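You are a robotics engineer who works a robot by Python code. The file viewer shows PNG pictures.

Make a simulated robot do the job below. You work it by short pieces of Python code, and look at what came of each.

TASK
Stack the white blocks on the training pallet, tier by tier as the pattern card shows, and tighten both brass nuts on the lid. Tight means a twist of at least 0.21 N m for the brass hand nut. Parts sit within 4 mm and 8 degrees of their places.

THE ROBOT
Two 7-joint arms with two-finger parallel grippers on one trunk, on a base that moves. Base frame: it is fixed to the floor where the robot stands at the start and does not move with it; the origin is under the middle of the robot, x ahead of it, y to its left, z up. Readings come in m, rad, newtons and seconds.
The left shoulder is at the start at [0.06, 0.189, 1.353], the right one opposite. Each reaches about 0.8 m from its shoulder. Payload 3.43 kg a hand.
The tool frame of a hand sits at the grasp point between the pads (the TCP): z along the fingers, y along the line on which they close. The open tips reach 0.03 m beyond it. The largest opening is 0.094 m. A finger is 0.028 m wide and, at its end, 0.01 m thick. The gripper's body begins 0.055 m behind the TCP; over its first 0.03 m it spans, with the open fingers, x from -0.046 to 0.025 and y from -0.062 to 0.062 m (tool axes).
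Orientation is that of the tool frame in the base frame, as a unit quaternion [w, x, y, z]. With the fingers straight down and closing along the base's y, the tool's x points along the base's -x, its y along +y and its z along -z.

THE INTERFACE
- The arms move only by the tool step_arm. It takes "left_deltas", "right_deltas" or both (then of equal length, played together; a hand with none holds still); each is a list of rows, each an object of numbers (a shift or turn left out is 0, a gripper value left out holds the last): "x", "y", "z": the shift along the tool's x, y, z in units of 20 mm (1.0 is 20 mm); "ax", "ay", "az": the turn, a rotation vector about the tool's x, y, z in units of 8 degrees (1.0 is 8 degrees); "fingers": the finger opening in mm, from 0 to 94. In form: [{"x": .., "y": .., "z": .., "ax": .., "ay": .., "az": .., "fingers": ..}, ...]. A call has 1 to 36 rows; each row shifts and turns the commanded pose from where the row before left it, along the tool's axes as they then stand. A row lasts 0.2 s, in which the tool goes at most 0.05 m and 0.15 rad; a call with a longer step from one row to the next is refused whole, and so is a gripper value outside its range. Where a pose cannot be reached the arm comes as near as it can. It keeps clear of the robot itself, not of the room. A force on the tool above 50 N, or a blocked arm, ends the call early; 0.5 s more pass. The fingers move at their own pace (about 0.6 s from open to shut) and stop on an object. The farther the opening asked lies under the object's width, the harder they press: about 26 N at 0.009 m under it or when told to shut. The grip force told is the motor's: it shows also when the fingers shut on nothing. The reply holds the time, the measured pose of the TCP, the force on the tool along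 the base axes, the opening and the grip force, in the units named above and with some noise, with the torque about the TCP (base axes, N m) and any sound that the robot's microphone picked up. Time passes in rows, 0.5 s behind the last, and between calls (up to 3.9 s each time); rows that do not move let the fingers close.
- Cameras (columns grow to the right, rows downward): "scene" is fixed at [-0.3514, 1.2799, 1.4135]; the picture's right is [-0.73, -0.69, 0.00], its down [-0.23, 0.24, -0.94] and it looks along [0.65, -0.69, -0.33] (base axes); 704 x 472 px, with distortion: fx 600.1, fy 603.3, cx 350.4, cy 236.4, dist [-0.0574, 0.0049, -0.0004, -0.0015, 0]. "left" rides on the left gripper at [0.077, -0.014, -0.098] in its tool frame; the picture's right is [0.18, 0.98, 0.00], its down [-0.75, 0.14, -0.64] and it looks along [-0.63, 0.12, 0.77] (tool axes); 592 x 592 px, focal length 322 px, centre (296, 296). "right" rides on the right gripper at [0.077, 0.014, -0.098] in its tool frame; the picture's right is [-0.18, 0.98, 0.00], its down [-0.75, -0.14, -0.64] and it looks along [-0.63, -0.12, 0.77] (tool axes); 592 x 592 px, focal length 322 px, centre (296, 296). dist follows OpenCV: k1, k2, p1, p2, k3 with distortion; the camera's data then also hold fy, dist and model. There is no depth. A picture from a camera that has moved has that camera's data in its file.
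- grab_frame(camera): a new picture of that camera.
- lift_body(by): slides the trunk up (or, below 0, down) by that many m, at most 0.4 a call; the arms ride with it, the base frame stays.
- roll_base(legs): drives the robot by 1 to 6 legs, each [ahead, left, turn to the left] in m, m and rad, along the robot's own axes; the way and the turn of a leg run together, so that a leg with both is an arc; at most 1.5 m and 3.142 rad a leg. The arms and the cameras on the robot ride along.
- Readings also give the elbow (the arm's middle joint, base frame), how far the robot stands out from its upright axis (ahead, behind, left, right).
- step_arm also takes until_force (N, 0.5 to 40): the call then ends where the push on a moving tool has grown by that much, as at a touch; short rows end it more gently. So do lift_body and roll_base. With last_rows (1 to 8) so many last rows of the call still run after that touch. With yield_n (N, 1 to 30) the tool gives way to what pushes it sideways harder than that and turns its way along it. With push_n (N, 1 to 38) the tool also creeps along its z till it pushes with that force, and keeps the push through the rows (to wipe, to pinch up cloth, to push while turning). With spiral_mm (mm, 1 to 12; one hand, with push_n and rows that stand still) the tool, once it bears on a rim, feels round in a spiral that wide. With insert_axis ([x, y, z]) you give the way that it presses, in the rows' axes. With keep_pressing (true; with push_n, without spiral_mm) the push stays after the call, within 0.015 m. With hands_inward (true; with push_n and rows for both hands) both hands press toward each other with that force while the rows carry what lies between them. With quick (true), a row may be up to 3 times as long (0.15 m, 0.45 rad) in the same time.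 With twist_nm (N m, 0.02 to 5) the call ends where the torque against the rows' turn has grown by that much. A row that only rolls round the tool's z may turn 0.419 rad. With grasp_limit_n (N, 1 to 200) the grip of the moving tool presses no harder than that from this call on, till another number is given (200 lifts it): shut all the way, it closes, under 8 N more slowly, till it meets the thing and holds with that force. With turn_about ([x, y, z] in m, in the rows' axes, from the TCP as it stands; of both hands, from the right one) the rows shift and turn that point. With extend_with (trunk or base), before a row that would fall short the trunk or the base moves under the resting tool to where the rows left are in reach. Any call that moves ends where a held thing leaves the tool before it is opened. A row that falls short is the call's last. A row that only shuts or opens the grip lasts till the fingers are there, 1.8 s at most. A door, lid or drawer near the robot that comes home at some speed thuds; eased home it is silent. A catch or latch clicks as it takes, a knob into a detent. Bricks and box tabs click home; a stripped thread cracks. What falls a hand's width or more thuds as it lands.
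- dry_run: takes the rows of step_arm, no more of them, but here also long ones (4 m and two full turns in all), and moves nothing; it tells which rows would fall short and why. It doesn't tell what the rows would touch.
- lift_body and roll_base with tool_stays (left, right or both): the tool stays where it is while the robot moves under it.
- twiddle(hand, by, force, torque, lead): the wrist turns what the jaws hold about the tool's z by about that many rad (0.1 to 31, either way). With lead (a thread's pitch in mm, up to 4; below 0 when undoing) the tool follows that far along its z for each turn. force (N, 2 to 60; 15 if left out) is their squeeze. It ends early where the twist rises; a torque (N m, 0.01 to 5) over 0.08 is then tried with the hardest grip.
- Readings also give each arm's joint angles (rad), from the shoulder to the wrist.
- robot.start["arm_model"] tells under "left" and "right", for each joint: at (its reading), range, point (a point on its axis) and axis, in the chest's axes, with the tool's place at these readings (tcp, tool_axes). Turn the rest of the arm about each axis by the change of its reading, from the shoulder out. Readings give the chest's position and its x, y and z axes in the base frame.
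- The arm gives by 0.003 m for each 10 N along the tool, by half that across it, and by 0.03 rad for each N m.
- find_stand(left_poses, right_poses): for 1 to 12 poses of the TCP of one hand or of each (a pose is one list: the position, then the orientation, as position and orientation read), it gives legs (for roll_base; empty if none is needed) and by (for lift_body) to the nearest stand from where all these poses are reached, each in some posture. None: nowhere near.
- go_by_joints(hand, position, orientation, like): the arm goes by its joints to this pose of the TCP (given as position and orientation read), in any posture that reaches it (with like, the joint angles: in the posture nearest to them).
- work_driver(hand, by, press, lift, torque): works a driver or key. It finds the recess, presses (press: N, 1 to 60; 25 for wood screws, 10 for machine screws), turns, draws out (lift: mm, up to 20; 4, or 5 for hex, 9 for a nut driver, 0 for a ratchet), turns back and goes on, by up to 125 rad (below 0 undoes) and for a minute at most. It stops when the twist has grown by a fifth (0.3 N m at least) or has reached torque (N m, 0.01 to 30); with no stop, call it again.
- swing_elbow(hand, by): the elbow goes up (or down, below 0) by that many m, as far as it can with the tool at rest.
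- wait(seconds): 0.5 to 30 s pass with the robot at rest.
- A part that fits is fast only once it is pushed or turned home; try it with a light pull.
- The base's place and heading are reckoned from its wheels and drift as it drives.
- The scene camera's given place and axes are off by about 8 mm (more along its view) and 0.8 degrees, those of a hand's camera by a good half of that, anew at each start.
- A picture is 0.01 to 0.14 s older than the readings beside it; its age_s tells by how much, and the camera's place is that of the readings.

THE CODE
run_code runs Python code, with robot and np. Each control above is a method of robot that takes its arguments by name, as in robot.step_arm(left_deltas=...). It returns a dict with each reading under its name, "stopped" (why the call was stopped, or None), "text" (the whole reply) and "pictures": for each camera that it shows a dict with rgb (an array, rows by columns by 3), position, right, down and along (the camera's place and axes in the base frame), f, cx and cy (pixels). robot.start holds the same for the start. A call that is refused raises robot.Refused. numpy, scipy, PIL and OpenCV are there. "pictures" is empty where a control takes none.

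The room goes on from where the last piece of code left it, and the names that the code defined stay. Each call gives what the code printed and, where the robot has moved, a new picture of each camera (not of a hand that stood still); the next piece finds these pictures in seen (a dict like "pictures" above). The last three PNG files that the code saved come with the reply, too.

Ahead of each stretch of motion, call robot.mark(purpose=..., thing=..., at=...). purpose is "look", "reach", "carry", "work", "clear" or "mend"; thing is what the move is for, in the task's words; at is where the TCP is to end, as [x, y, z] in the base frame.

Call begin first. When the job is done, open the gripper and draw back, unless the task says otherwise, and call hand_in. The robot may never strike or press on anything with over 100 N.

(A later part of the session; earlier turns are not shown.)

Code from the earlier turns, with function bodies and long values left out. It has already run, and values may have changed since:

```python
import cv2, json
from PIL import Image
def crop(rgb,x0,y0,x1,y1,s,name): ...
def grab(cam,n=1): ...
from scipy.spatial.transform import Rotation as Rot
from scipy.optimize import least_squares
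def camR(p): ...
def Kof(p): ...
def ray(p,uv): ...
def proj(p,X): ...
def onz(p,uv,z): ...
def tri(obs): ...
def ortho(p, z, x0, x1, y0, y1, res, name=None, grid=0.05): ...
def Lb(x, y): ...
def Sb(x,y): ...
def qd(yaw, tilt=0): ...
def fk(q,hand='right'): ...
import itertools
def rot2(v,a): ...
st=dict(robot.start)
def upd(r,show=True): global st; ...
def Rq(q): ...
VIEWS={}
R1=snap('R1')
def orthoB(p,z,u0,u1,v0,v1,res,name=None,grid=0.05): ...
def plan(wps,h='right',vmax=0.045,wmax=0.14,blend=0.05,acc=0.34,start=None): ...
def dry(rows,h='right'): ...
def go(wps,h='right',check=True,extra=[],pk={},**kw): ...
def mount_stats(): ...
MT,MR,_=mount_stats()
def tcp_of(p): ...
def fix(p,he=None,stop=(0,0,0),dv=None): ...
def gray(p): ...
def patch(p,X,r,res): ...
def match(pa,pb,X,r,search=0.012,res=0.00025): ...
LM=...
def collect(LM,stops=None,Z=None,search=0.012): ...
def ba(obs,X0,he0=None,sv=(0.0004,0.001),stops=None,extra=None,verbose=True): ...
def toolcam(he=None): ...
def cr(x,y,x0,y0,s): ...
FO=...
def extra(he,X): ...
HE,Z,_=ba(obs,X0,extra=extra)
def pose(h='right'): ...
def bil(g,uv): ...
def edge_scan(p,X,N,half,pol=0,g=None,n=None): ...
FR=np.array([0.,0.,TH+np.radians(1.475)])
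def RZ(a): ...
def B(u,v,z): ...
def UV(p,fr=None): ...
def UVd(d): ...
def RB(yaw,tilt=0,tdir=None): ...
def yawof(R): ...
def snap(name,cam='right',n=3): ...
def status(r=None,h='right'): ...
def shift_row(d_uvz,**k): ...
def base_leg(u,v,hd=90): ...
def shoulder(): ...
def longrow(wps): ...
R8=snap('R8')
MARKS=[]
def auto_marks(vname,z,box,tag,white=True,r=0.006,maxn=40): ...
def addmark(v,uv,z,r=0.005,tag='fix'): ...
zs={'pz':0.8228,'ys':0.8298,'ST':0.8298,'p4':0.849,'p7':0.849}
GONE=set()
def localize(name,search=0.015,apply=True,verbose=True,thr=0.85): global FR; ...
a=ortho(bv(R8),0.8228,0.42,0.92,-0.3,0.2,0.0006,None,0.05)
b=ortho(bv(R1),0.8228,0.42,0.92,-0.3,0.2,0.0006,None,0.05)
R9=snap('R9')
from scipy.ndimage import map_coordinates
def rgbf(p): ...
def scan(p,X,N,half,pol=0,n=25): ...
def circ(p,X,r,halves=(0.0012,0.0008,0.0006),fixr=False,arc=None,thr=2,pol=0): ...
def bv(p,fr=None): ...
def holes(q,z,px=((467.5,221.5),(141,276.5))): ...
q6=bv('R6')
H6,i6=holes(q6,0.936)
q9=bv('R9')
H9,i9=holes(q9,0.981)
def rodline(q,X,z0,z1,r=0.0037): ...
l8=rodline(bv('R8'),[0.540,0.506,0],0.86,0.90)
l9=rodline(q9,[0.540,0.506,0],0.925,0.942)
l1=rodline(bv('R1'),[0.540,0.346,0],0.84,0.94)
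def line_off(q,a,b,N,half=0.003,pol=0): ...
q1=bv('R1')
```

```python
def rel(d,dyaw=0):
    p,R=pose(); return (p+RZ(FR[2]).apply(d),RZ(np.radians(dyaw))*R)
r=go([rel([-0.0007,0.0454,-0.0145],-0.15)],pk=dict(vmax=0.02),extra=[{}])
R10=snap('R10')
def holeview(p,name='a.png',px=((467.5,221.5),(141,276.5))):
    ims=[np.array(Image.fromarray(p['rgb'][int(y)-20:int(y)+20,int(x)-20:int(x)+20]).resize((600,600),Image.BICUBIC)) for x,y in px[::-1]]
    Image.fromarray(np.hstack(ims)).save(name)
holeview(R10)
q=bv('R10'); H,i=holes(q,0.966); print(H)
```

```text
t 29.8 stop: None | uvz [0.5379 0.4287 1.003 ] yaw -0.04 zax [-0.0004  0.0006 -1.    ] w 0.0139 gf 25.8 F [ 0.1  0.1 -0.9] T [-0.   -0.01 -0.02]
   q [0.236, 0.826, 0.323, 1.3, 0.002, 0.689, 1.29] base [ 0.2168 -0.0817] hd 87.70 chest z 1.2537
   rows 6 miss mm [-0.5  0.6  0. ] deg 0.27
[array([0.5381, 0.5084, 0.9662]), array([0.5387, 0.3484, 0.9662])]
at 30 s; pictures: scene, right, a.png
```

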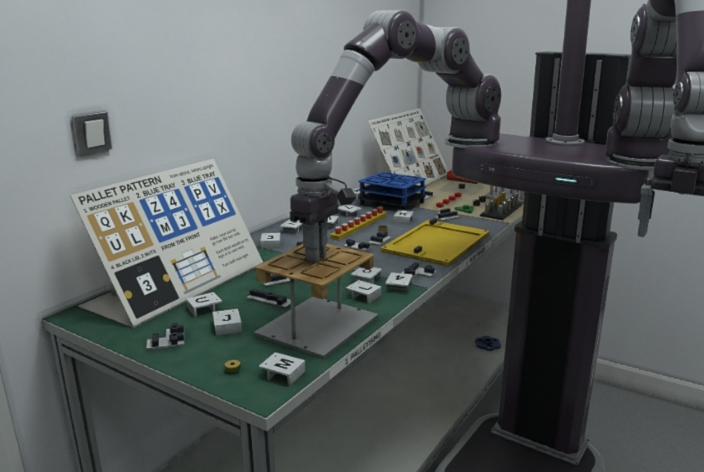

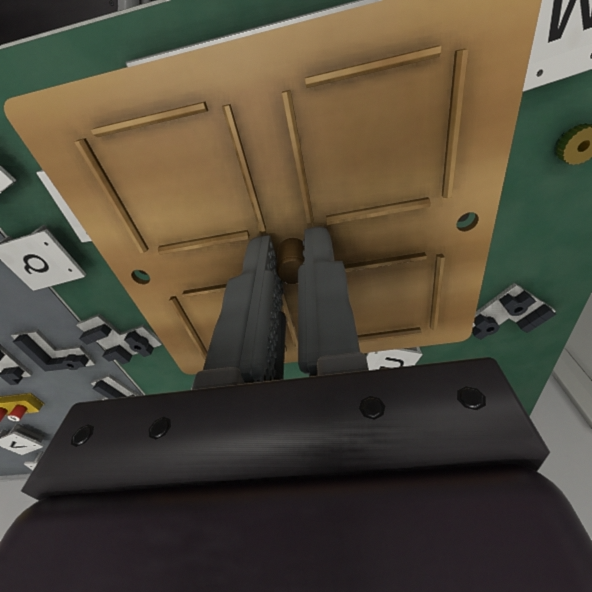

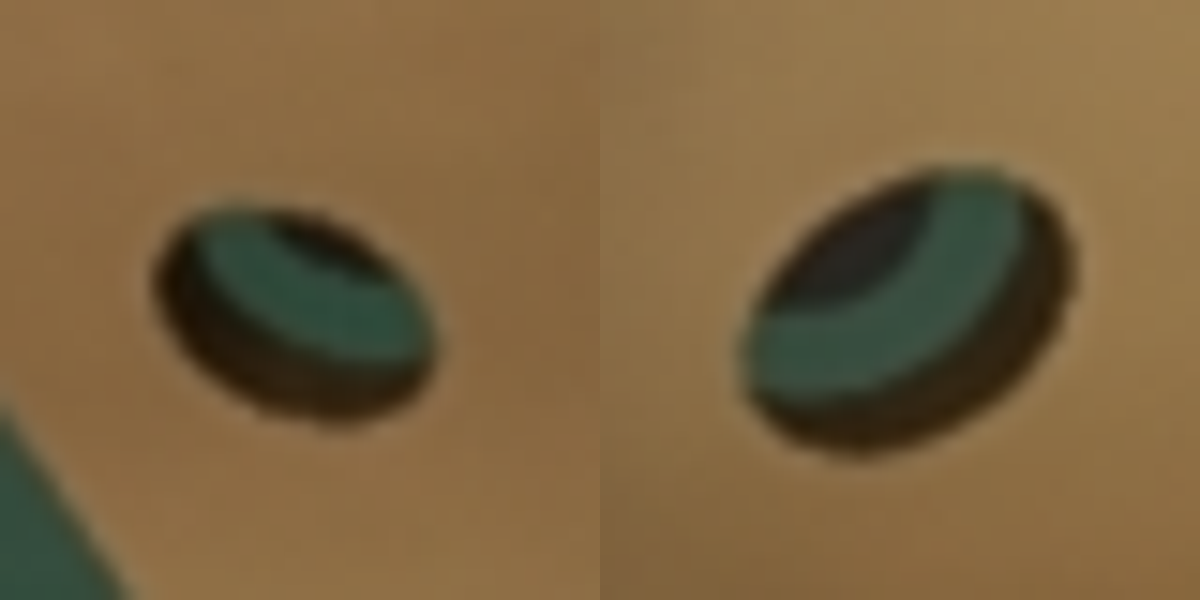

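```python
def tips(q,H,z):
    out=[]
    for h in H:
        d=h[:2]-q['position'][:2]; a=np.degrees(np.arctan2(d[1],d[0]))
        out.append(circ(q,[h[0]+0.0005,h[1],z],0.00305,halves=(0.0012,0.0008,0.0005),fixr=True,arc=(a-45,a+45),pol=1,thr=2))
    return out
for z in [0.958,0.959,0.960,0.961]:
    t=tips(q,H,z); print(z,[((a[0]-h)[:2]*1000).round(2) for a,h in zip(t,H)],[(round(a[2],2),a[3]) for a in t])
im=[]
for h,tt in zip(H,tips(q,H,0.9595)):
    res=0.00003; a=ortho(q,0.9595,h[0]-0.008,h[0]+0.010,h[1]-0.009,h[1]+0.009,res,None,0)
    cv2.circle(a,(int((h[1]+0.009-tt[0][1])/res),int((h[0]+0.010-tt[0][0])/res)),int(0.00305/res),(255,0,0),1); im.append(a[:590,:590])
Image.fromarray(np.hstack(im)).save('a.png')
```

```text
0.958 [array([1.2, 1. ]), array([0.5, 0. ])] [(0.03, 40), (9, 0)]
0.959 [array([0.6 , 0.54]), array([ 0.39, -1.19])] [(0.03, 40), (0.07, 40)]
0.96 [array([0.01, 0.08]), array([-0.2 , -0.46])] [(0.03, 40), (0.07, 40)]
0.961 [array([-0.59, -0.38]), array([-0.79,  0.27])] [(0.03, 40), (0.07, 40)]
at 30 s; pictures: a.png
```

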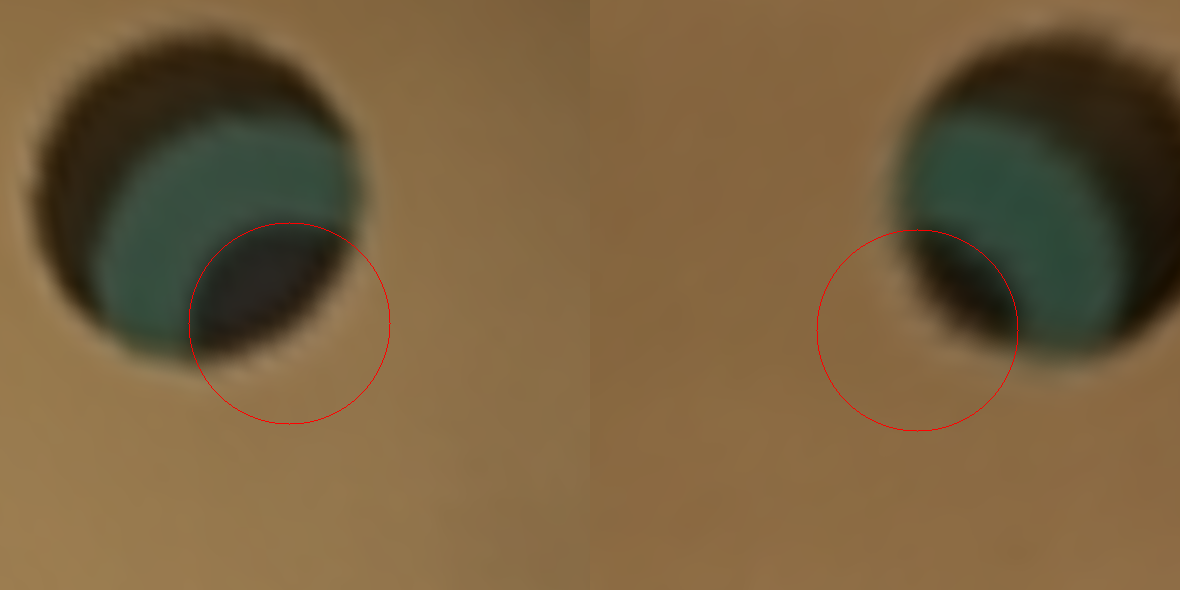

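```python
p,R=pose(); c=UV(p)
r=go([(B(c[0]-0.0003,c[1]-0.0001,c[2]-0.002),R),(B(c[0]-0.0003,c[1]-0.0001,c[2]-0.114),R)],pk=dict(vmax=0.005,acc=0.5,blend=0.002),until_force=7)
R11=snap('R11')
```

```text
t 31.6 stop: stopped in row 6 (right hand): the force on the tool changed by as much as was asked; the commanded pose now lies on the row's line, as far along as the tool got | uvz [0.5384 0.4279 0.9875] yaw 0.14 zax [ 0.0001 -0.0015 -1.    ] w 0.0139 gf 26.1 F [-1.3  0.8 -1.8] T [ 0.07  0.01 -0.03]
   q [0.237, 0.855, 0.335, 1.288, 0.002, 0.661, 1.288] base [ 0.2169 -0.0816] hd 87.70 chest z 1.2525
    ["stopped in row 6 (right hand): the force on the tool changed by as much as was asked; the commanded pose now lies on the row's line, as far along as the tool got"]
   rows 24 miss mm [ 0.8 -0.7 98.5] deg 0.21
at 32 s; pictures: scene, right
```

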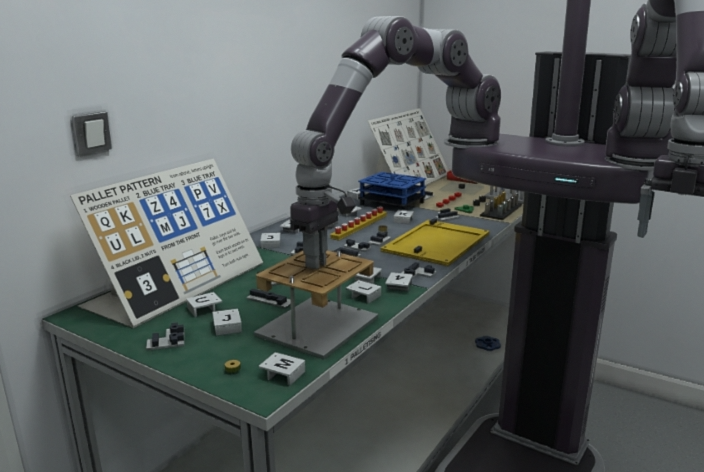

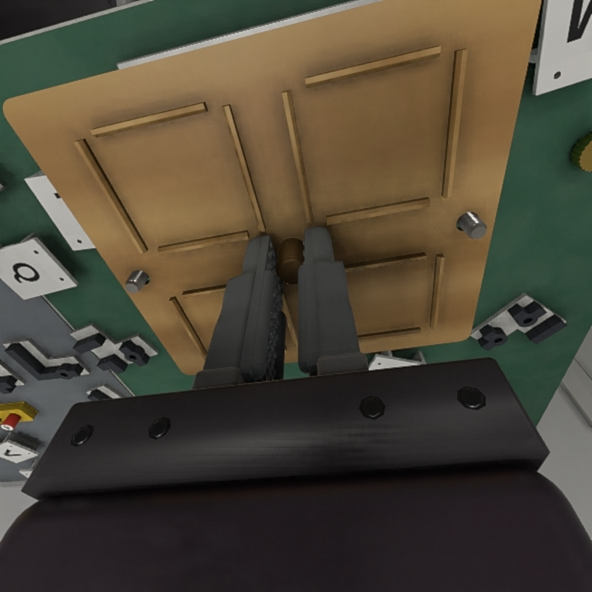

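```python
holeview(R11)
q=bv('R11'); p,R=pose()
def held(Hs,view):  # holes in tool frame
    t,Rt=tcp_of(VIEWS[view]); fr=VIEWS[view]['FR']
    return [Rt.inv().apply(RZ(fr[2]).apply(h)+np.array([fr[0],fr[1],0])-t) for h in Hs]
HT=held(H,'R10'); print(HT)
Hn=[UV(p+R.apply(h)) for h in HT]; print(Hn)
for z in [0.959,0.960,0.961]:
    print(z,[circ(q,[0.538,v,z],0.00305,halves=(0.0008,0.0005),fixr=True) for v in (0.5083,0.3483)])
```

```text
[array([-0.0001,  0.0797,  0.0368]), array([-0.0009, -0.0803,  0.0367])]
[array([0.5384, 0.5075, 0.9505]), array([0.5395, 0.3475, 0.9508])]
0.959 [(array([0.5378, 0.509 , 0.959 ]), 0.00305, 0.13068106208285502, 30), (array([0.5381, 0.3483, 0.959 ]), 0.00305, 0.13869696548677585, 23)]
0.96 [(array([0.5388, 0.5086, 0.96  ]), 0.00305, 0.08049233824996005, 57), (array([0.5382, 0.3478, 0.96  ]), 0.00305, 0.14998939954476959, 30)]
0.961 [(array([0.5381, 0.5081, 0.961 ]), 0.00305, 0.09747180656483362, 56), (array([0.5385, 0.3477, 0.961 ]), 0.00305, 0.1415255504631547, 24)]
at 32 s; pictures: a.png
```

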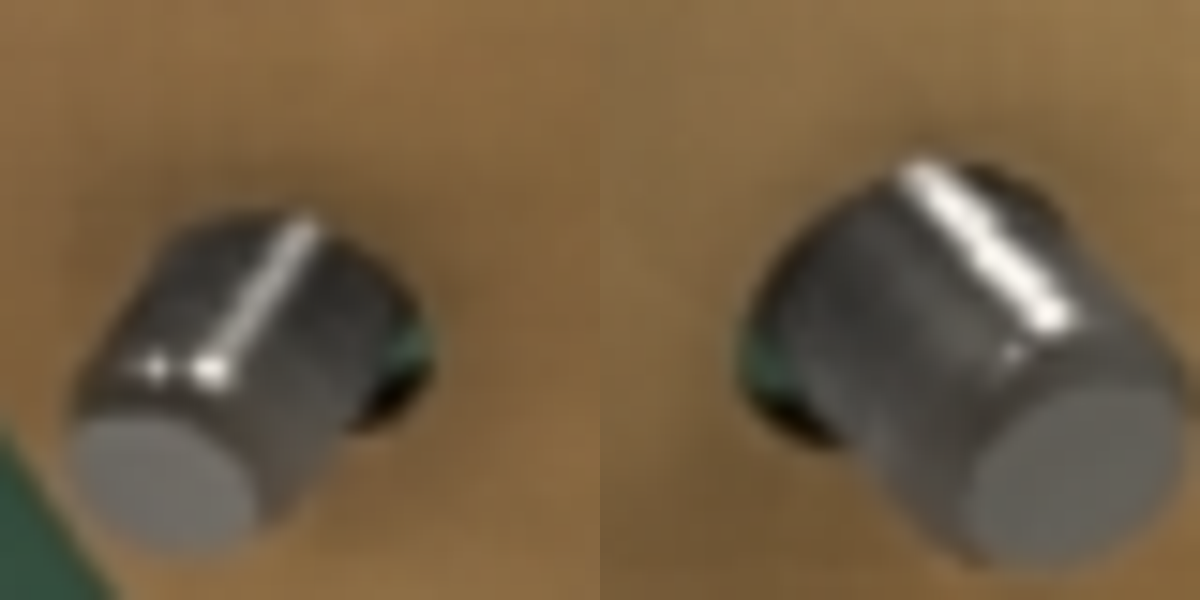

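```python
p,R=pose(); c=UV(p); Rn=RZ(np.radians(-0.3))*R
r=go([(B(c[0]-0.0006,c[1]+0.0004,c[2]),Rn),(B(c[0]-0.0006,c[1]+0.0004,0.8885),Rn)],pk=dict(vmax=0.005,wmax=0.004,acc=0.5,blend=0.002),until_force=10)
R12=snap('R12')
```

```text
t 36.9 stop: stopped in row 23 (right hand): the force on the tool changed by as much as was asked; the commanded pose now lies on the row's line, as far along as the tool got | uvz [0.5376 0.429  0.8943] yaw -0.57 zax [ 0.0013 -0.0046 -1.    ] w 0.0139 gf 25.3 F [ 0.5 -2.6  0.3] T [-0.15 -0.06 -0.06]
   q [0.232, 1.1, 0.349, 1.129, -0.002, 0.564, 1.304] base [ 0.2168 -0.0817] hd 87.70 chest z 1.2529
    ["stopped in row 23 (right hand): the force on the tool changed by as much as was asked; the commanded pose now lies on the row's line, as far along as the tool got"]
   rows 23 miss mm [-0.2  0.6  5.8] deg 0.45
at 37 s; pictures: scene, right
```

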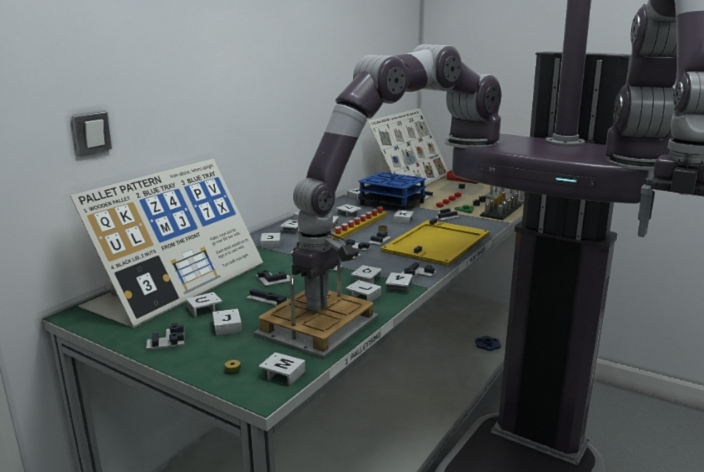

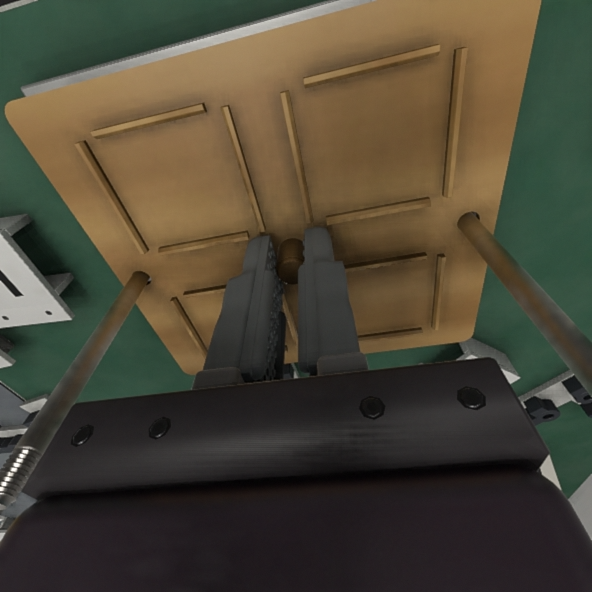

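```python
ZB=0.8415; DIM=[0.063,0.053]
def rect(q,c,ang,z=ZB,dim=None,halves=(0.004,0.0015,0.0008),free=False,pol=-1,thr=6,mask=None):
    """top face of a block: centre c, ang = direction of the letter's top (deg)"""
    x=np.array([c[0],c[1],np.radians(ang),*(dim or DIM)],float); t=np.linspace(-0.42,0.42,22)
    for h in halves:
        a=np.array([np.cos(x[2]),np.sin(x[2]),0]);b=np.array([-a[1],a[0],0]);C=np.array([x[0],x[1],z])
        X=[];N=[];K=[]
        for s in (1,-1):
            X+=[C+s*a*x[3]/2+np.outer(t*x[4],b),C+s*b*x[4]/2+np.outer(t*x[3],a)];N+=[np.tile(s*a,(22,1)),np.tile(s*b,(22,1))];K+=[0]*22+[1]*22
        X=np.vstack(X);N=np.vstack(N);K=np.array(K);o,s=scan(q,X,N,h,pol);k=s>thr
        if mask is not None: k&=mask(proj(q,X))
        d=X-C; J=np.c_[N[:,:2],(d[:,0]*N[:,1]-d[:,1]*N[:,0])/0.03,(K==0)*0.5,(K==1)*0.5]
        if not free: J=J[:,:3]
        f=least_squares(lambda y:np.r_[J[k]@y-o[k]*1000,y*0.01],np.zeros(J.shape[1]),loss='cauchy',f_scale=max(0.2,h*150))
        y=f.x/1000; x[:2]+=y[:2]; x[2]+=y[2]/0.03
        if free: x[3:]+=y[3:]
    good=np.zeros(88,bool); good[np.where(k)[0]]=abs(f.fun[:k.sum()])<0.5
    return dict(c=x[:2],ang=np.degrees(x[2]),dim=x[3:],n=good.reshape(4,22).sum(1),err=float(np.median(abs(f.fun[:k.sum()]))),z=z)
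def show_rect(q,b,name=None,w=0.06,res=0.0002,others=[]):
    c=b['c']; im=ortho(q,b['z'],c[0]-w,c[0]+w,c[1]-w,c[1]+w,res,None,0.02)
    for bb in [b]+others:
        a=np.radians(bb['ang']);A=np.array([np.cos(a),np.sin(a)]);Bb=np.array([-A[1],A[0]])
        P=[bb['c']+s*A*bb['dim'][0]/2+t*Bb*bb['dim'][1]/2 for s,t in [(1,1),(1,-1),(-1,-1),(-1,1)]]
        pts=np.array([[(c[1]+w-p[1])/res,(c[0]+w-p[0])/res] for p in P]); cv2.polylines(im,[np.int32(pts*16)],True,(255,0,0),1,cv2.LINE_AA,4)
        cv2.circle(im,tuple(np.int32((pts[0]+pts[1])/2)),4,(0,255,0),-1)
    if name: Image.fromarray(im).save(name)
    return im
BL={}
for n,v,uv,ang in [('K','R3',(207,157),-74),('Q','R2',(247,286),93),('L','R2',(289,326),-3),('4','R2',(309,276),107),('3','R3',(557,290),-52),('Z','R3',(448,312),103),('7','R3',(274,299),173),('X','R4',(497,162),-101),('J','R8',(512,218),-47),('V','R10',(19,445),108)]:
    q=bv(v); b=rect(q,onz(q,uv,ZB),ang,free=n in 'KQL43Z'); BL[n]=b; print(n,b)
ims=[show_rect(bv(v),BL[n],w=0.05,res=0.0003)[:333,:333] for n,v in [('K','R3'),('Q','R2'),('L','R2'),('4','R2'),('3','R3'),('Z','R3'),('7','R3'),('X','R4'),('J','R8'),('V','R10')]]
Image.fromarray(np.vstack([np.hstack(ims[:5]),np.hstack(ims[5:])])).save('a.png')
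```

```text
K {'c': array([ 0.7301, -0.3086]), 'ang': np.float64(-74.12909430835394), 'dim': array([0.0619, 0.0532]), 'n': array([ 0, 22, 22, 22]), 'err': 0.05684708319264541, 'z': 0.8415}
Q {'c': array([0.5819, 0.1606]), 'ang': np.float64(95.29195531224474), 'dim': array([0.0616, 0.0538]), 'n': array([ 0, 21, 22, 22]), 'err': 0.05989476199416129, 'z': 0.8415}
L {'c': array([0.5389, 0.245 ]), 'ang': np.float64(-2.8822244293789945), 'dim': array([0.0644, 0.0531]), 'n': array([22, 21, 22, 14]), 'err': 0.15228823118670642, 'z': 0.8415}
4 {'c': array([0.4931, 0.1585]), 'ang': np.float64(107.0504146850882), 'dim': array([0.0639, 0.0534]), 'n': array([22, 22, 22, 22]), 'err': 0.064465832687371, 'z': 0.8415}
3 {'c': array([0.9434, 0.088 ]), 'ang': np.float64(-52.377144602330446), 'dim': array([0.0645, 0.0533]), 'n': array([22,  0, 22, 19]), 'err': 0.060297014662831196, 'z': 0.8415}
Z {'c': array([ 0.9664, -0.0411]), 'ang': np.float64(102.6591316478269), 'dim': array([0.0642, 0.0524]), 'n': array([22, 20, 22,  0]), 'err': 0.0848694776796568, 'z': 0.8415}
7 {'c': array([ 0.914, -0.271]), 'ang': np.float64(172.39763346355204), 'dim': array([0.063, 0.053]), 'n': array([22, 10,  0, 22]), 'err': 0.08639629690501796, 'z': 0.8415}
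X {'c': array([ 1.0101, -0.4727]), 'ang': np.float64(-102.15283146390394), 'dim': array([0.063, 0.053]), 'n': array([ 0,  0, 20,  2]), 'err': 0.18645366255835266, 'z': 0.8415}
J {'c': array([0.6929, 0.5337]), 'ang': np.float64(-40.98578073098972), 'dim': array([0.063, 0.053]), 'n': array([ 1, 21,  0,  9]), 'err': 0.035318194542298134, 'z': 0.8415}
V {'c': array([ 0.9038, -0.1298]), 'ang': np.float64(109.43369184968557), 'dim': array([0.063, 0.053]), 'n': array([16,  4,  0, 20]), 'err': 0.18961981334242087, 'z': 0.8415}
at 37 s; pictures: a.png
```

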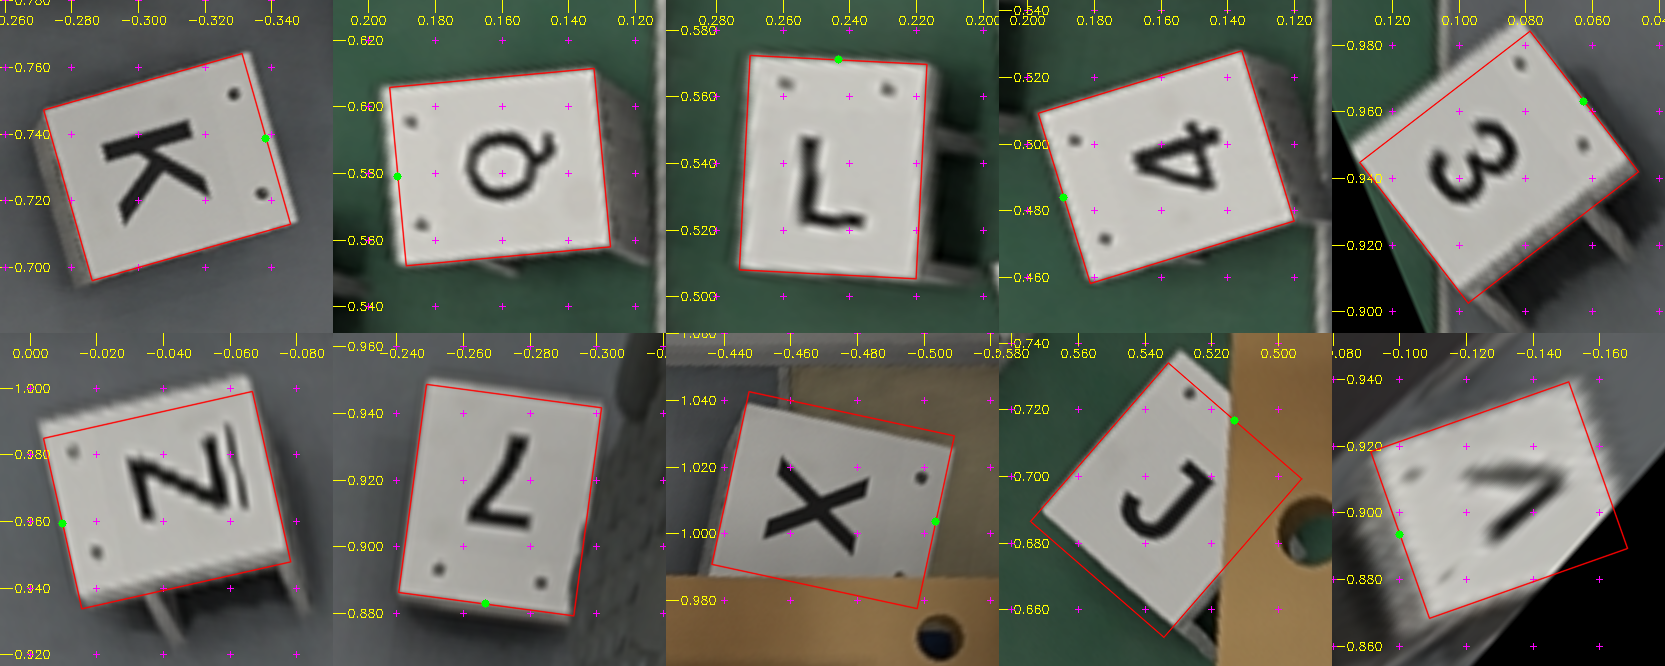

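```python
DIM=[0.064,0.0533]
NOFF=-0.009   # nest centre from the block's centre, along the letter's up
def grip_pt(b,off=NOFF):
    a=np.radians(b['ang']); return b['c']+off*np.array([np.cos(a),np.sin(a)])
c=UV(pose()[0])
robot.mark(purpose='clear',thing='wooden pallet',at=list(B(c[0],c[1],1.005)))
r=upd(robot.step_arm(right_deltas=[{'fingers':40}]),False)
g=grip_pt(BL['Q'])+[0,0.001]
robot.mark(purpose='reach',thing='white block Q',at=list(B(g[0],g[1],0.858)))
r=go([(B(c[0],c[1],1.03),RB(0),68),(B(0.575,0.24,1.02),RB(60),68),(B(g[0],g[1],0.925),RB(95),68)],pk=dict(blend=0.04))
VQ=snap('Q1'); q=bv('Q1')
b=rect(q,BL['Q']['c'],95,free=True); print(b); show_rect(q,b,'a.png');
```

```text
t 41.4 stop: None | uvz [0.5847 0.1532 0.9257] yaw 95.31 zax [-0.0001  0.0029 -1.    ] w 0.068 gf 0.0 F [ 0.3 -0.1  0.3] T [-0.01 -0.03  0.02]
   q [0.731, 0.387, 0.955, 1.808, -0.215, -0.009, -0.651] base [ 0.2168 -0.0817] hd 87.70 chest z 1.2542
   rows 17 miss mm [2.  0.6 0.7] deg 0.35
{'c': array([0.5806, 0.1591]), 'ang': np.float64(95.39697586696947), 'dim': array([0.0614, 0.0527]), 'n': array([ 3, 21, 21, 21]), 'err': 0.03628431816073531, 'z': 0.8415}
at 41 s; pictures: scene, right, a.png
```

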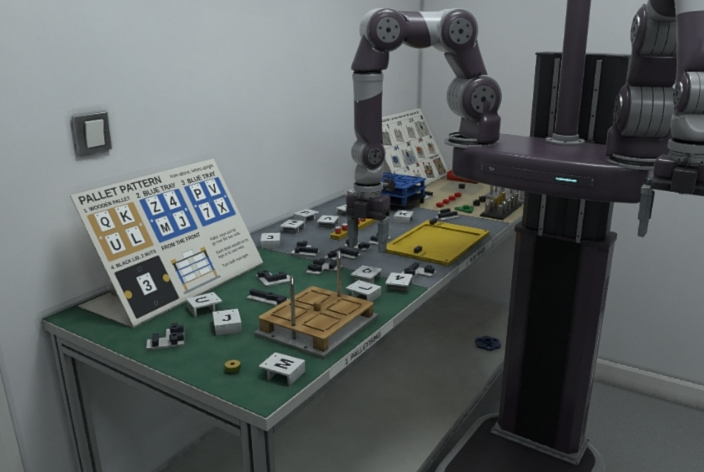

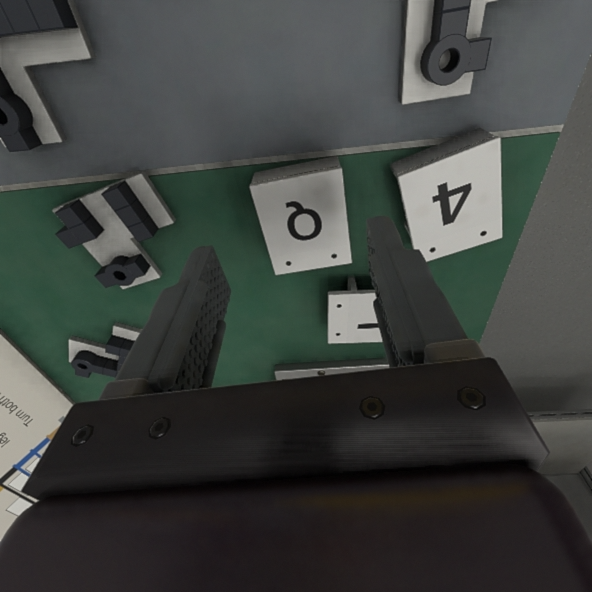

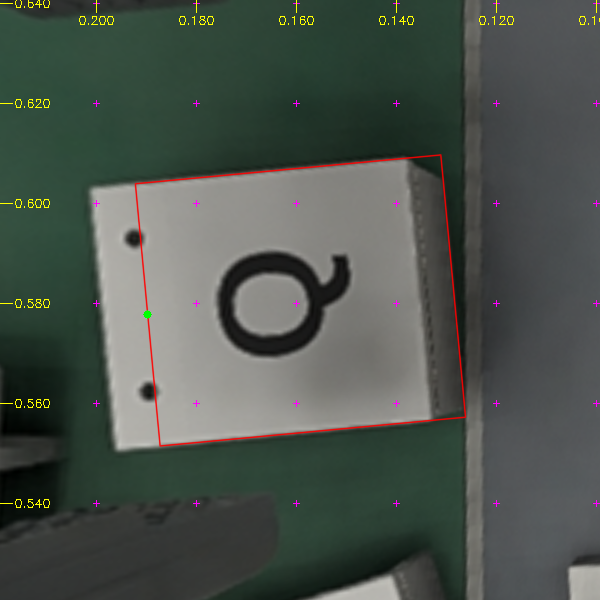

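```python
from scipy.sparse import lil_matrix
def holes_of(b):
    a=np.radians(b['ang']);A=np.array([np.cos(a),np.sin(a)]);Bb=np.array([-A[1],A[0]])
    return [b['c']+0.0238*A+s*0.015*Bb for s in (1,-1)]
for uv in [(304,221)]: addmark('Q1',uv,ZB,0.014,'Q')
for uv in [(288,263),(334,256),(276,274),(351,263)]: addmark('Q1',uv,ZB,0.005,'Q')
addmark('Q1',(451,201),ZB,0.014,'4')
for uv in [(433,250),(483,233)]: addmark('Q1',uv,ZB,0.005,'4')
for uv in [(339,305),(339,334)]: addmark('Q1',uv,ZB,0.005,'L')
for uv in [(448,60),(120,274),(83,364)]: addmark('Q1',uv,0.8324,0.006)
for uv in [(402,103),(471,94),(90,57),(62,143),(175,222),(160,275),(54,211)]: addmark('Q1',uv,0.8228)
for uv in [(177,157),(195,186)]: addmark('R3',uv,ZB,0.005,'K')
addmark('R4',(493,160),ZB,0.014,'X'); addmark('R4',(100,272),0.83,0.008);addmark('R4',(75,258),0.824,0.005);addmark('R4',(113,285),0.824,0.005)
addmark('R8',(517,217),ZB,0.012,'J'); addmark('R9',(510,319),0.8324,0.006);addmark('R9',(547,292),0.8324,0.006); addmark('R10',(584,146),0.831,0.006,'nut1')
addmark('R10',(19,445),ZB,0.014,'V');addmark('R3',(334,146),0.831,0.008,'nut2')
STOP={k:(1 if k in ('R1','R2','R3','R4','R5','R6','R7') else 2) for k in VIEWS if VIEWS[k]['cam']=='right' and k!='R0'}
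def occluded(uv,p):
    x,y=uv
    if y>395-0.09*x+8-12: return True
    return False
def gather(views,search=0.009,thr=0.9):
    obs=[];Q={v:bv(v) for v in set(views)|set(m[0] for m in MARKS)}
    for i,(v,X,r,tag) in enumerate(MARKS):
        o=[]
        for w in views:
            if w==v or tag in VIEWS[w].get('gone',()): continue
            q=Q[w]; uv=proj(q,X)[0]
            if (X-q['position'])@q['along']<0.05 or uv.min()<8 or uv.max()>584 or occluded(uv,q): continue
            Y,sc=match(Q[v],q,X,r,search,res=0.0004)
            if Y is not None and sc>thr: o.append((i,w,proj(q,Y)[0]))
        if o: obs+=[(i,v,proj(Q[v],X)[0])]+o
    return obs
def ba2(obs,sv=(0.0004,0.0008),fix_he=False,zs=0.0006):
    ids=sorted(set(o[0] for o in obs)); vs=sorted(set(o[1] for o in obs)); sn=sorted(set(STOP[v] for v in vs)-{1})
    frs={s:[VIEWS[v]['FR'] for v in vs if STOP[v]==s][-1] for s in sn+[1]}
    P0=np.array([VIEWS[v]['position'] for v in vs]); R0=np.array([camR(VIEWS[v]).T for v in vs])
    VI=np.array([vs.index(o[1]) for o in obs]); LI=np.array([ids.index(o[0]) for o in obs]); UVo=np.array([o[2] for o in obs])
    X0=np.array([MARKS[i][1] for i in ids]); zc=np.round(X0[:,2],4); cls=[z for z in set(zc) if (zc==z).sum()>1]
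    a=6+6*len(vs); b=a+3*len(sn); SI=[None if STOP[v]==1 else sn.index(STOP[v]) for v in vs]
    x0=np.r_[HE,np.zeros(6*len(vs)),np.concatenate([frs[s] for s in sn]),X0.ravel()]
    sg=np.array([f[1] for f in FO]); yy=np.array([f[2] for f in FO]); FU=[f[0] for f in FO]
    def err(x):
        d=x[:6]+x[6:a].reshape(-1,6); sp=x[a:b].reshape(-1,3); X=x[b:].reshape(-1,3)
        F=np.array([frs[1] if s is None else sp[s] for s in SI])
        pos=P0+np.einsum('vij,vj->vi',R0,d[:,:3]); Rc=R0@Rot.from_rotvec(d[:,3:]).as_matrix()
        Zm=Rot.from_rotvec(np.outer(F[:,2],[0,0,1])).as_matrix()
        W=np.einsum('nij,nj->ni',Zm[VI],X[LI])+np.c_[F[VI,:2],np.zeros(len(VI))]
        c=np.einsum('nji,nj->ni',Rc[VI],W-pos[VI]); return 321.6*c[:,:2]/c[:,2:]+296-UVo
    def res(x):
        e=err(x)/0.35; en=np.linalg.norm(e,axis=1,keepdims=True); w=np.sqrt(np.log1p(en**2)/(en**2+1e-9)+1e-12)
        he=x[:6];dv=x[6:a].reshape(-1,6);X=x[b:].reshape(-1,3)
        P=onz(toolcam(he),FU,0.03); hx=np.mean(P[:,0]*sg); dl=np.mean((P[:,1]-yy)*np.sign(yy))
        r=[(e*w).ravel(),he[:3]/0.005,he[3:]/0.008,(dv[:,:3]/sv[0]).ravel(),(dv[:,3:]/sv[1]).ravel(),(P[:,0]-hx*sg)/0.0008,(P[:,1]-yy-dl*np.sign(yy))/0.0003,[dl/0.0007],(X-X0).ravel()/0.02]
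        for z in cls: r.append((X[zc==z,2]-X[zc==z,2].mean())/zs)
        return np.concatenate(r)
    s=least_squares(res,x0,x_scale=1e-3,max_nfev=40); x=s.x; e=np.linalg.norm(err(x),axis=1); sd=np.sqrt(np.diag(np.linalg.pinv(s.jac.T@s.jac)))
    print('obs',len(obs),'med',np.median(e).round(3),'bad',(e>1).sum(),'he',(x[:3]*1000).round(2),np.degrees(x[3:6]).round(3),'sd',(sd[:3]*1000).round(2),np.degrees(sd[3:6]).round(3))
    X=x[b:].reshape(-1,3); zn={z:X[zc==z,2].mean() for z in cls}; print({k:round(v,4) for k,v in zn.items()})
    print({v:np.r_[d[:3]*1000,np.degrees(d[3:])].round(2).tolist() for v,d in zip(vs,x[6:a].reshape(-1,6))})
    return dict(he=x[:6],fr=dict(zip(sn,x[a:b].reshape(-1,3))),X=dict(zip(ids,X)),zn=zn,e=e)
def accept(s):
    global HE,FR
    uvs=[proj(bv(m[0]),m[1])[0] for m in MARKS]
    HE=s['he']
    for v in STOP:
        if STOP[v] in s['fr']: VIEWS[v]['FR']=s['fr'][STOP[v]].copy()
    last=max(STOP.values())
    if last in s['fr']: FR=s['fr'][last].copy()
    for i,m in enumerate(MARKS):
        z=s['zn'].get(round(m[1][2],4),s['X'][i][2] if i in s['X'] else m[1][2])
        MARKS[i]=(m[0],onz(bv(m[0]),uvs[i],round(z,4)),m[2],m[3])
import time; t0=time.time()
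obs=gather(list(STOP)); print(time.time()-t0)
s=ba2(obs); print(time.time()-t0, s['fr'],FR, MT+MR.apply(s['he'][:3]))
```

```text
0.8046431541442871
obs 235 med 0.137 bad 13 he [ 2.98 -3.4  -2.  ] [ 0.105 -0.636  0.043] sd [0.21 0.31 0.63] [0.06  0.057 0.052]
{np.float64(0.8415): np.float64(0.8423), np.float64(0.849): np.float64(0.8507), np.float64(0.8298): np.float64(0.8311), np.float64(0.8228): np.float64(0.8245), np.float64(0.8324): np.float64(0.8368), np.float64(0.826): np.float64(0.8264), np.float64(0.824): np.float64(0.8226)}
{'Q1': [-0.47, 0.2, 0.07, -0.01, -0.04, 0.03], 'R1': [-0.39, -0.77, 0.65, 0.07, -0.02, -0.02], 'R10': [-0.1, 0.18, -0.08, -0.01, 0.0, -0.01], 'R11': [-0.25, -0.47, 0.21, 0.02, -0.04, 0.01], 'R12': [0.1, -0.17, 0.12, 0.01, 0.01, 0.0], 'R2': [0.72, 0.35, -0.79, -0.03, 0.03, 0.02], 'R3': [0.08, -0.07, 0.36, -0.0, -0.03, 0.01], 'R4': [-0.3, 0.3, 0.24, -0.02, -0.02, -0.01], 'R5': [-0.09, -0.24, -0.24, 0.01, -0.02, 0.0], 'R6': [0.35, 0.1, 0.17, -0.01, 0.04, 0.0], 'R7': [0.62, 0.34, -0.08, -0.02, 0.07, -0.0], 'R8': [-0.25, 0.06, -0.56, 0.0, -0.03, -0.0], 'R9': [0.24, 0.13, -0.04, -0.01, 0.04, -0.03]}
5.713380575180054 {2: array([-0.0008,  0.0031,  0.203 ])} [0.     0.     0.2013] [ 0.0806  0.0181 -0.0969]
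at 41 s; pictures: none, as the robot has not moved
```

```python
accept(s); ZB=0.8423
def findblock(q,c,ang,z=None,rng=0.012,da=8):
    """coarse search by a drawn template of the top face, then edge and dot fit"""
    z=z or ZB; res=0.0005; w=0.047+rng
    im=cv2.cvtColor(ortho(q,z,c[0]-w,c[0]+w,c[1]-w,c[1]+w,res,None,0),cv2.COLOR_RGB2GRAY).astype(np.float32)
    im=cv2.GaussianBlur(im,(0,0),1.2); gx=cv2.Sobel(im,cv2.CV_32F,1,0)/8; gy=cv2.Sobel(im,cv2.CV_32F,0,1)/8
    dot=np.clip(cv2.GaussianBlur(im,(0,0),5)-cv2.GaussianBlur(im,(0,0),1.5),0,25)/25
    best=None; n=int(rng/res); t=np.linspace(-0.45,0.45,16)
    for an in np.arange(ang-da,ang+da+.1,1.0):
        a=np.radians(an);A=np.array([np.cos(a),np.sin(a)]);Bb=np.array([-A[1],A[0]]);S=np.zeros((2*n+1,2*n+1))
        def win(M,P):
            i=int(round((w-P[0])/res));j=int(round((w-P[1])/res)); return M[i-n:i+n+1,j-n:j+n+1]
        for N,T,d,l in [(A,Bb,DIM[0],DIM[1]),(-A,Bb,DIM[0],DIM[1]),(Bb,A,DIM[1],DIM[0]),(-Bb,A,DIM[1],DIM[0])]:
            G=np.clip(gy*N[0]+gx*N[1],0,8)/8
            for tt in t: S+=win(G,N*d/2+T*tt*l)
        for sgn in (1,-1): S+=12*win(dot,A*HOLE[0]+sgn*Bb*HOLE[1])
        i,j=np.unravel_index(S.argmax(),S.shape)
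        if best is None or S[i,j]>best[0]: best=(S[i,j],np.array(c[:2])-np.array([i-n,j-n])*res,an)
    b=rect(q,best[1],best[2],z=z,halves=(0.0015,0.0008)); b['score']=round(best[0]); return b
HOLE=(0.0235,0.0152)
def dots(q,b):
    a=np.radians(b['ang']);A=np.array([np.cos(a),np.sin(a)]);Bb=np.array([-A[1],A[0]]); out=[]
    for sgn in (1,-1):
        X,r,e,n=circ(q,np.r_[b['c']+A*HOLE[0]+sgn*Bb*HOLE[1],b['z']],0.0017,halves=(0.001,0.0007),pol=1,thr=3); d=X[:2]-b['c']; out.append(np.r_[d@A,d@Bb,r]*1000)
    return np.array(out).round(2).tolist()
q=bv('Q1'); b=findblock(q,(0.581,0.163),95); print(b,dots(q,b)); b2=rect(q,b['c'],b['ang'],z=ZB,halves=(0.001,0.0007),free=True); print(b2); BL['Q']=b
b4=findblock(q,BL['4']['c'],107); print(b4,dots(q,b4)); BL['4']=b4
bL=findblock(bv('R2'),BL['L']['c'],-3); print(bL); BL['L']=bL
show_rect(q,b,'a.png',w=0.13,res=0.0003,others=[b4,bL]);
```

```text
{'c': array([0.5803, 0.1623]), 'ang': np.float64(95.44613658528914), 'dim': array([0.064 , 0.0533]), 'n': array([22, 22, 21, 21]), 'err': 0.19853546578416637, 'z': 0.8423, 'score': 88} [[23.99, 15.5, 1.68], [23.98, -15.31, 1.69]]
{'c': array([0.5802, 0.1622]), 'ang': np.float64(95.4306969529729), 'dim': array([0.0636, 0.0527]), 'n': array([22, 22, 22, 22]), 'err': 0.04413560259499791, 'z': 0.8423}
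{'c': array([0.4916, 0.1587]), 'ang': np.float64(107.23270193323887), 'dim': array([0.064 , 0.0533]), 'n': array([21, 22, 22, 16]), 'err': 0.1484593411474417, 'z': 0.8423, 'score': 84} [[23.97, 15.76, 1.71], [23.97, -15.11, 1.68]]
{'c': array([0.5381, 0.2445]), 'ang': np.float64(-2.647682143874968), 'dim': array([0.064 , 0.0533]), 'n': array([22, 20, 18, 15]), 'err': 0.19703537126908174, 'z': 0.8423, 'score': 88}
at 41 s; pictures: a.png
```

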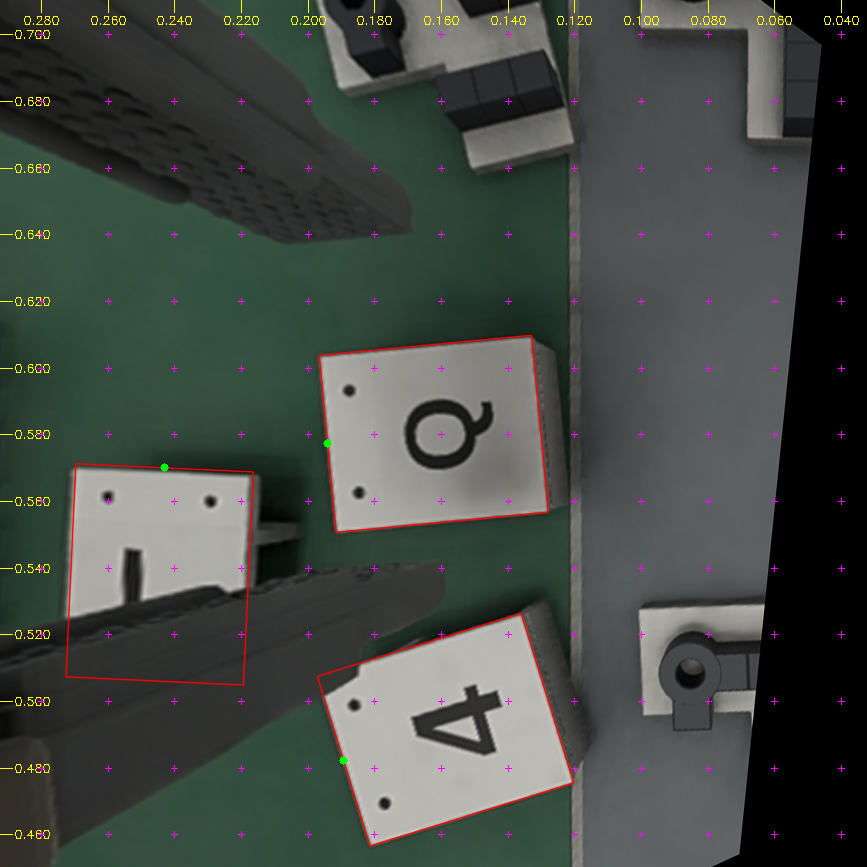

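```python
DIM=[0.0636,0.0527]; HOLE=(0.024,0.0154)
q=bv('R10'); H,i=holes(q,0.966); print(H); HT=held(H,'R10')
t12,R12_=tcp_of(VIEWS['R12']); print('set down',[UV(t12+R12_.apply(h)) for h in HT])
q11=bv('R11')
for z in [0.960,0.961,0.962]: print([circ(q11,[0.5385,v,z],0.00305,halves=(0.0012,0.0008,0.0005),fixr=True)[::2] for v in (0.5052,0.3448)])
c=(H[0]+H[1])/2; zz=c[2]
def deckview(q,c,ang,z,w=0.095,res=0.00015,half=None):
    a=np.radians(ang);A=np.array([np.cos(a),np.sin(a),0]);Bb=np.array([-A[1],A[0],0])
    g=np.arange(w,-w,-res); V,U=np.meshgrid(g,g); X=np.array([c[0],c[1],z])+U.ravel()[:,None]*A+V.ravel()[:,None]*Bb
    uv=proj(q,X).astype(np.float32); im=cv2.remap(q['rgb'],uv[:,0].reshape(U.shape),uv[:,1].reshape(U.shape),cv2.INTER_CUBIC)
    for x in np.arange(-0.09,0.091,0.01):
        k=int(round((w-x)/res))
        if 0<=k<im.shape[0]:
            cv2.putText(im,'%d'%round(x*1000),(2,k+4),0,0.4,(255,255,0),1);cv2.putText(im,'%d'%round(x*1000),(k-8,12),0,0.4,(255,255,0),1)
            for y in np.arange(-0.09,0.091,0.01): cv2.drawMarker(im,(int(round((w-y)/res)),k),(255,0,255),cv2.MARKER_CROSS,5,1)
    return im
ang=np.degrees(np.arctan2(*(H[0]-H[1])[[1,0]]))-90
Image.fromarray(deckview(q,c,ang,zz+0.0025)).save('a.png')
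```

```text
[array([0.5384, 0.5044, 0.9671]), array([0.5389, 0.3444, 0.9671])]
set down [array([0.5389, 0.5045, 0.858 ]), array([0.538 , 0.3445, 0.8588])]
[(array([0.5397, 0.5051, 0.96  ]), 0.051229929330324886), (array([0.5393, 0.3449, 0.96  ]), 0.2300963319919102)]
[(array([0.539 , 0.5046, 0.961 ]), 0.07304037801305625), (array([0.5387, 0.3448, 0.961 ]), 0.10166389749702617)]
[(array([0.5383, 0.5041, 0.962 ]), 0.09673639372937656), (array([0.5389, 0.3434, 0.962 ]), 0.09839435090247742)]
at 41 s; pictures: a.png
```

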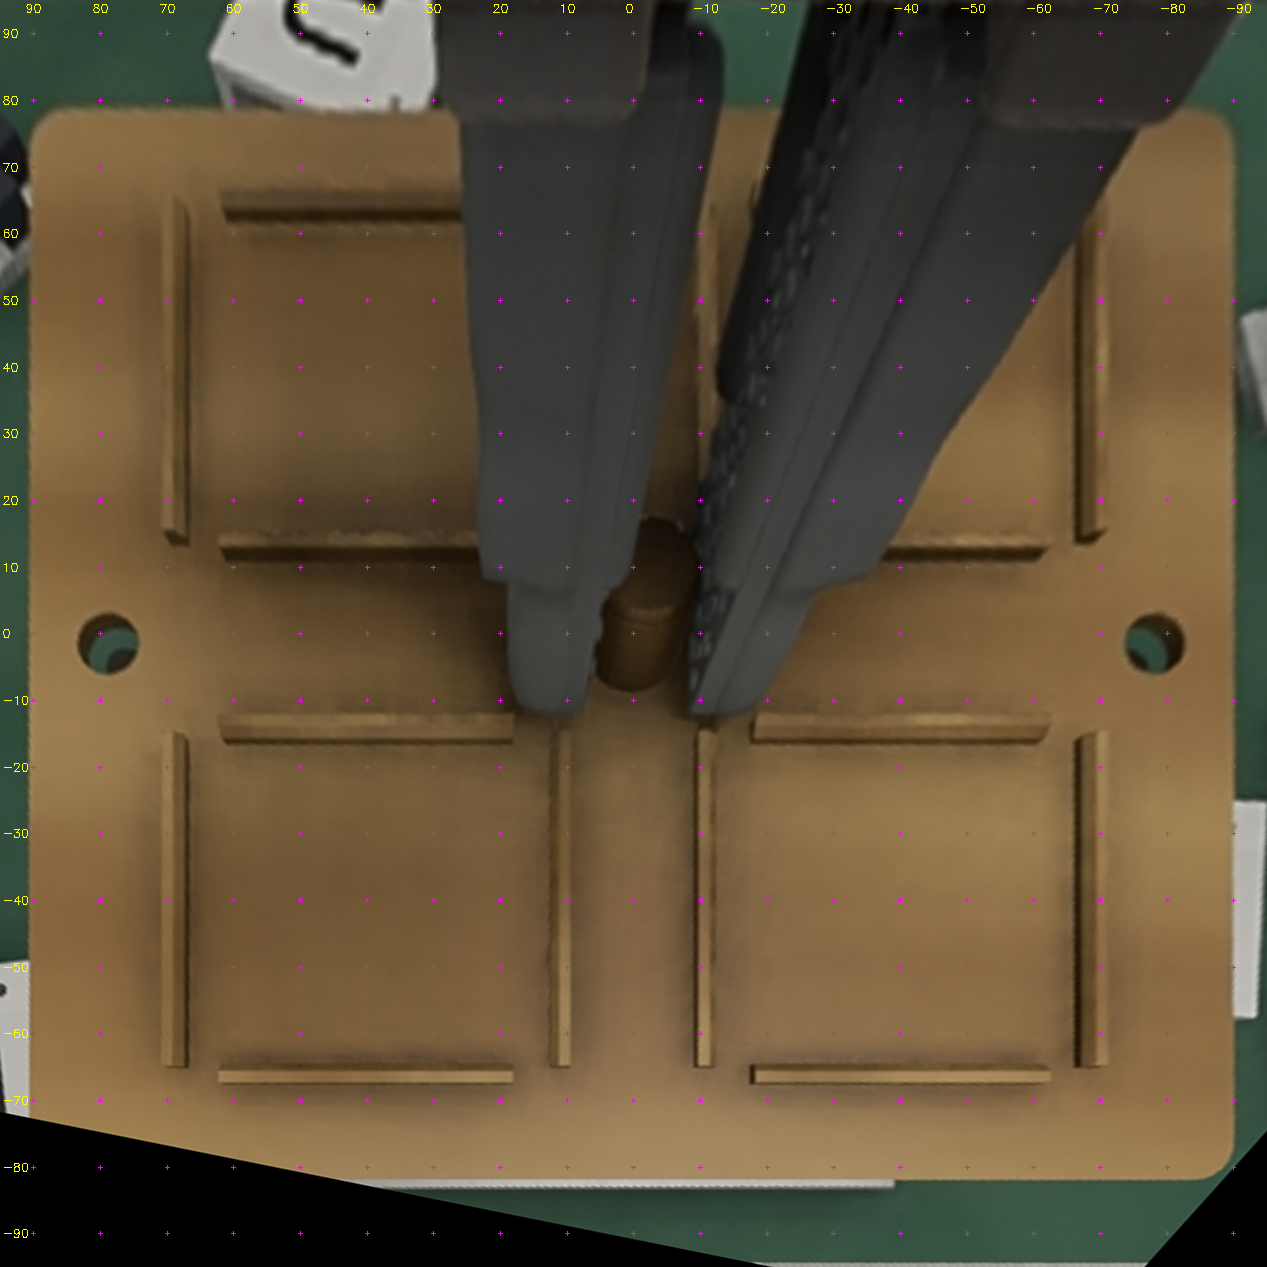

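```python
NOFF=-0.0087; BH=0.0208
PC=np.array([0.5388,0.4245]); PANG=0.0; DECK=[0.8584]
NEST={'BL':(0.04,0.04),'BR':(0.04,-0.04),'FL':(-0.04,0.04),'FR':(-0.04,-0.04),'C':(0,0)}
def r2(a): a=np.radians(a); return np.array([[np.cos(a),-np.sin(a)],[np.sin(a),np.cos(a)]])
def T4(p,R): M=np.eye(4); M[:3,:3]=R.as_matrix(); M[:3,3]=p; return M
def tcpB(p):  # TCP of a view in bench coordinates
    t,R=tcp_of(p); return T4(UV(t,p['FR']),RZ(-p['FR'][2])*R)
def toW(M): return (B(*M[:3,3]),RZ(FR[2])*Rot.from_matrix(M[:3,:3]))
def blockT(c,ang,z): return T4([c[0],c[1],z],RZ(np.radians(ang)))
def grasp(b,yaw,name,off=NOFF,depth=0.0135,tilt=0,tdir=None,side=0,**kw):
    g=grip_pt(b,off)+r2(b['ang'])@[0,side]; R=RB(yaw,tilt,tdir); zt=UVd(R.as_matrix()[:,2])
    tip=np.array([g[0],g[1],b['z']-depth]); P=tip-zt*0.03+np.r_[zt[:2],0]*(depth-0.003)/abs(zt[2])
    robot.mark(purpose='reach',thing='white block '+name,at=list(B(*P)))
    r=go([(B(*(P-zt*0.03)),R),(B(*P),R)],pk=dict(vmax=0.025,blend=0.015),extra=[{'fingers':0},{}],**kw)
    if r is not None: snap(name+'g')
    return r
def inhand(name,b,view=None):
    """block's pose in the tool frame, from the picture, with the camera placed as at the grasp"""
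    pg=VIEWS[name+'g']; q=bv(pg)
    if view is not None:
        p=VIEWS[view]; rgbf(p); q=dict(q); q.update(rgb=p['rgb'],g=gray(p),c=p['c'])
    bb=findblock(q,b['c'],b['ang'],rng=0.005,da=3)
    return np.linalg.inv(tcpB(pg))@blockT(bb['c'],bb['ang'],bb['z']),bb,q
def nestT(k,tier,pc=None,pa=None):
    pc=PC if pc is None else pc; pa=PANG if pa is None else pa
    return blockT(pc+r2(pa)@(np.array(NEST[k])+[-NOFF,0]),pa,DECK[tier]+BH)
def up(M,dz): M=M.copy(); M[2,3]+=dz; return M
r=grasp(BL['Q'],BL['Q']['ang'],'Q')
TB,bb,q=inhand('Q',BL['Q']); print(bb,dots(q,bb)); print(TB[:3,3])
if 0.048<st['right_gripper_width']<0.056:
    GONE.add('Q')
    G=nestT('BL',0)@np.linalg.inv(TB); p,R=pose(); c=UV(p)
    robot.mark(purpose='carry',thing='white block Q',at=list(toW(G)[0]))
    r=go([(B(c[0],c[1],0.93),R),(B(0.60,0.27,1.025),RB(35)),toW(up(G,0.13)),toW(up(G,0.016))],pk=dict(blend=0.035))
    snap('Qh')
```

```text
t 44.0 stop: None | uvz [0.5806 0.1543 0.8583] yaw 95.41 zax [ 0.0052 -0.0025 -1.    ] w 0.0 gf 20.7 F [-0.2  0.1  0.8] T [-0.01  0.03  0.01]
   q [0.696, 0.428, 1.36, 1.326, -0.204, 0.026, -0.634] base [ 0.2169 -0.0853] hd 87.61 chest z 1.2564
    ['right_mean force: [0.11, 0.24, 0.26]']
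   rows 7 miss mm [-0.5  0.7 -0.5] deg 0.33
{'c': array([0.5854, 0.1654]), 'ang': np.float64(97.33271400528027), 'dim': array([0.0636, 0.0527]), 'n': array([2, 0, 2, 0]), 'err': 0.163535505063085, 'z': 0.8423, 'score': 6} [[24.0, 15.4, 1.7], [24.13, -14.99, 1.35]]
[-0.0107 -0.0057  0.016 ]
at 44 s; pictures: scene, right
```

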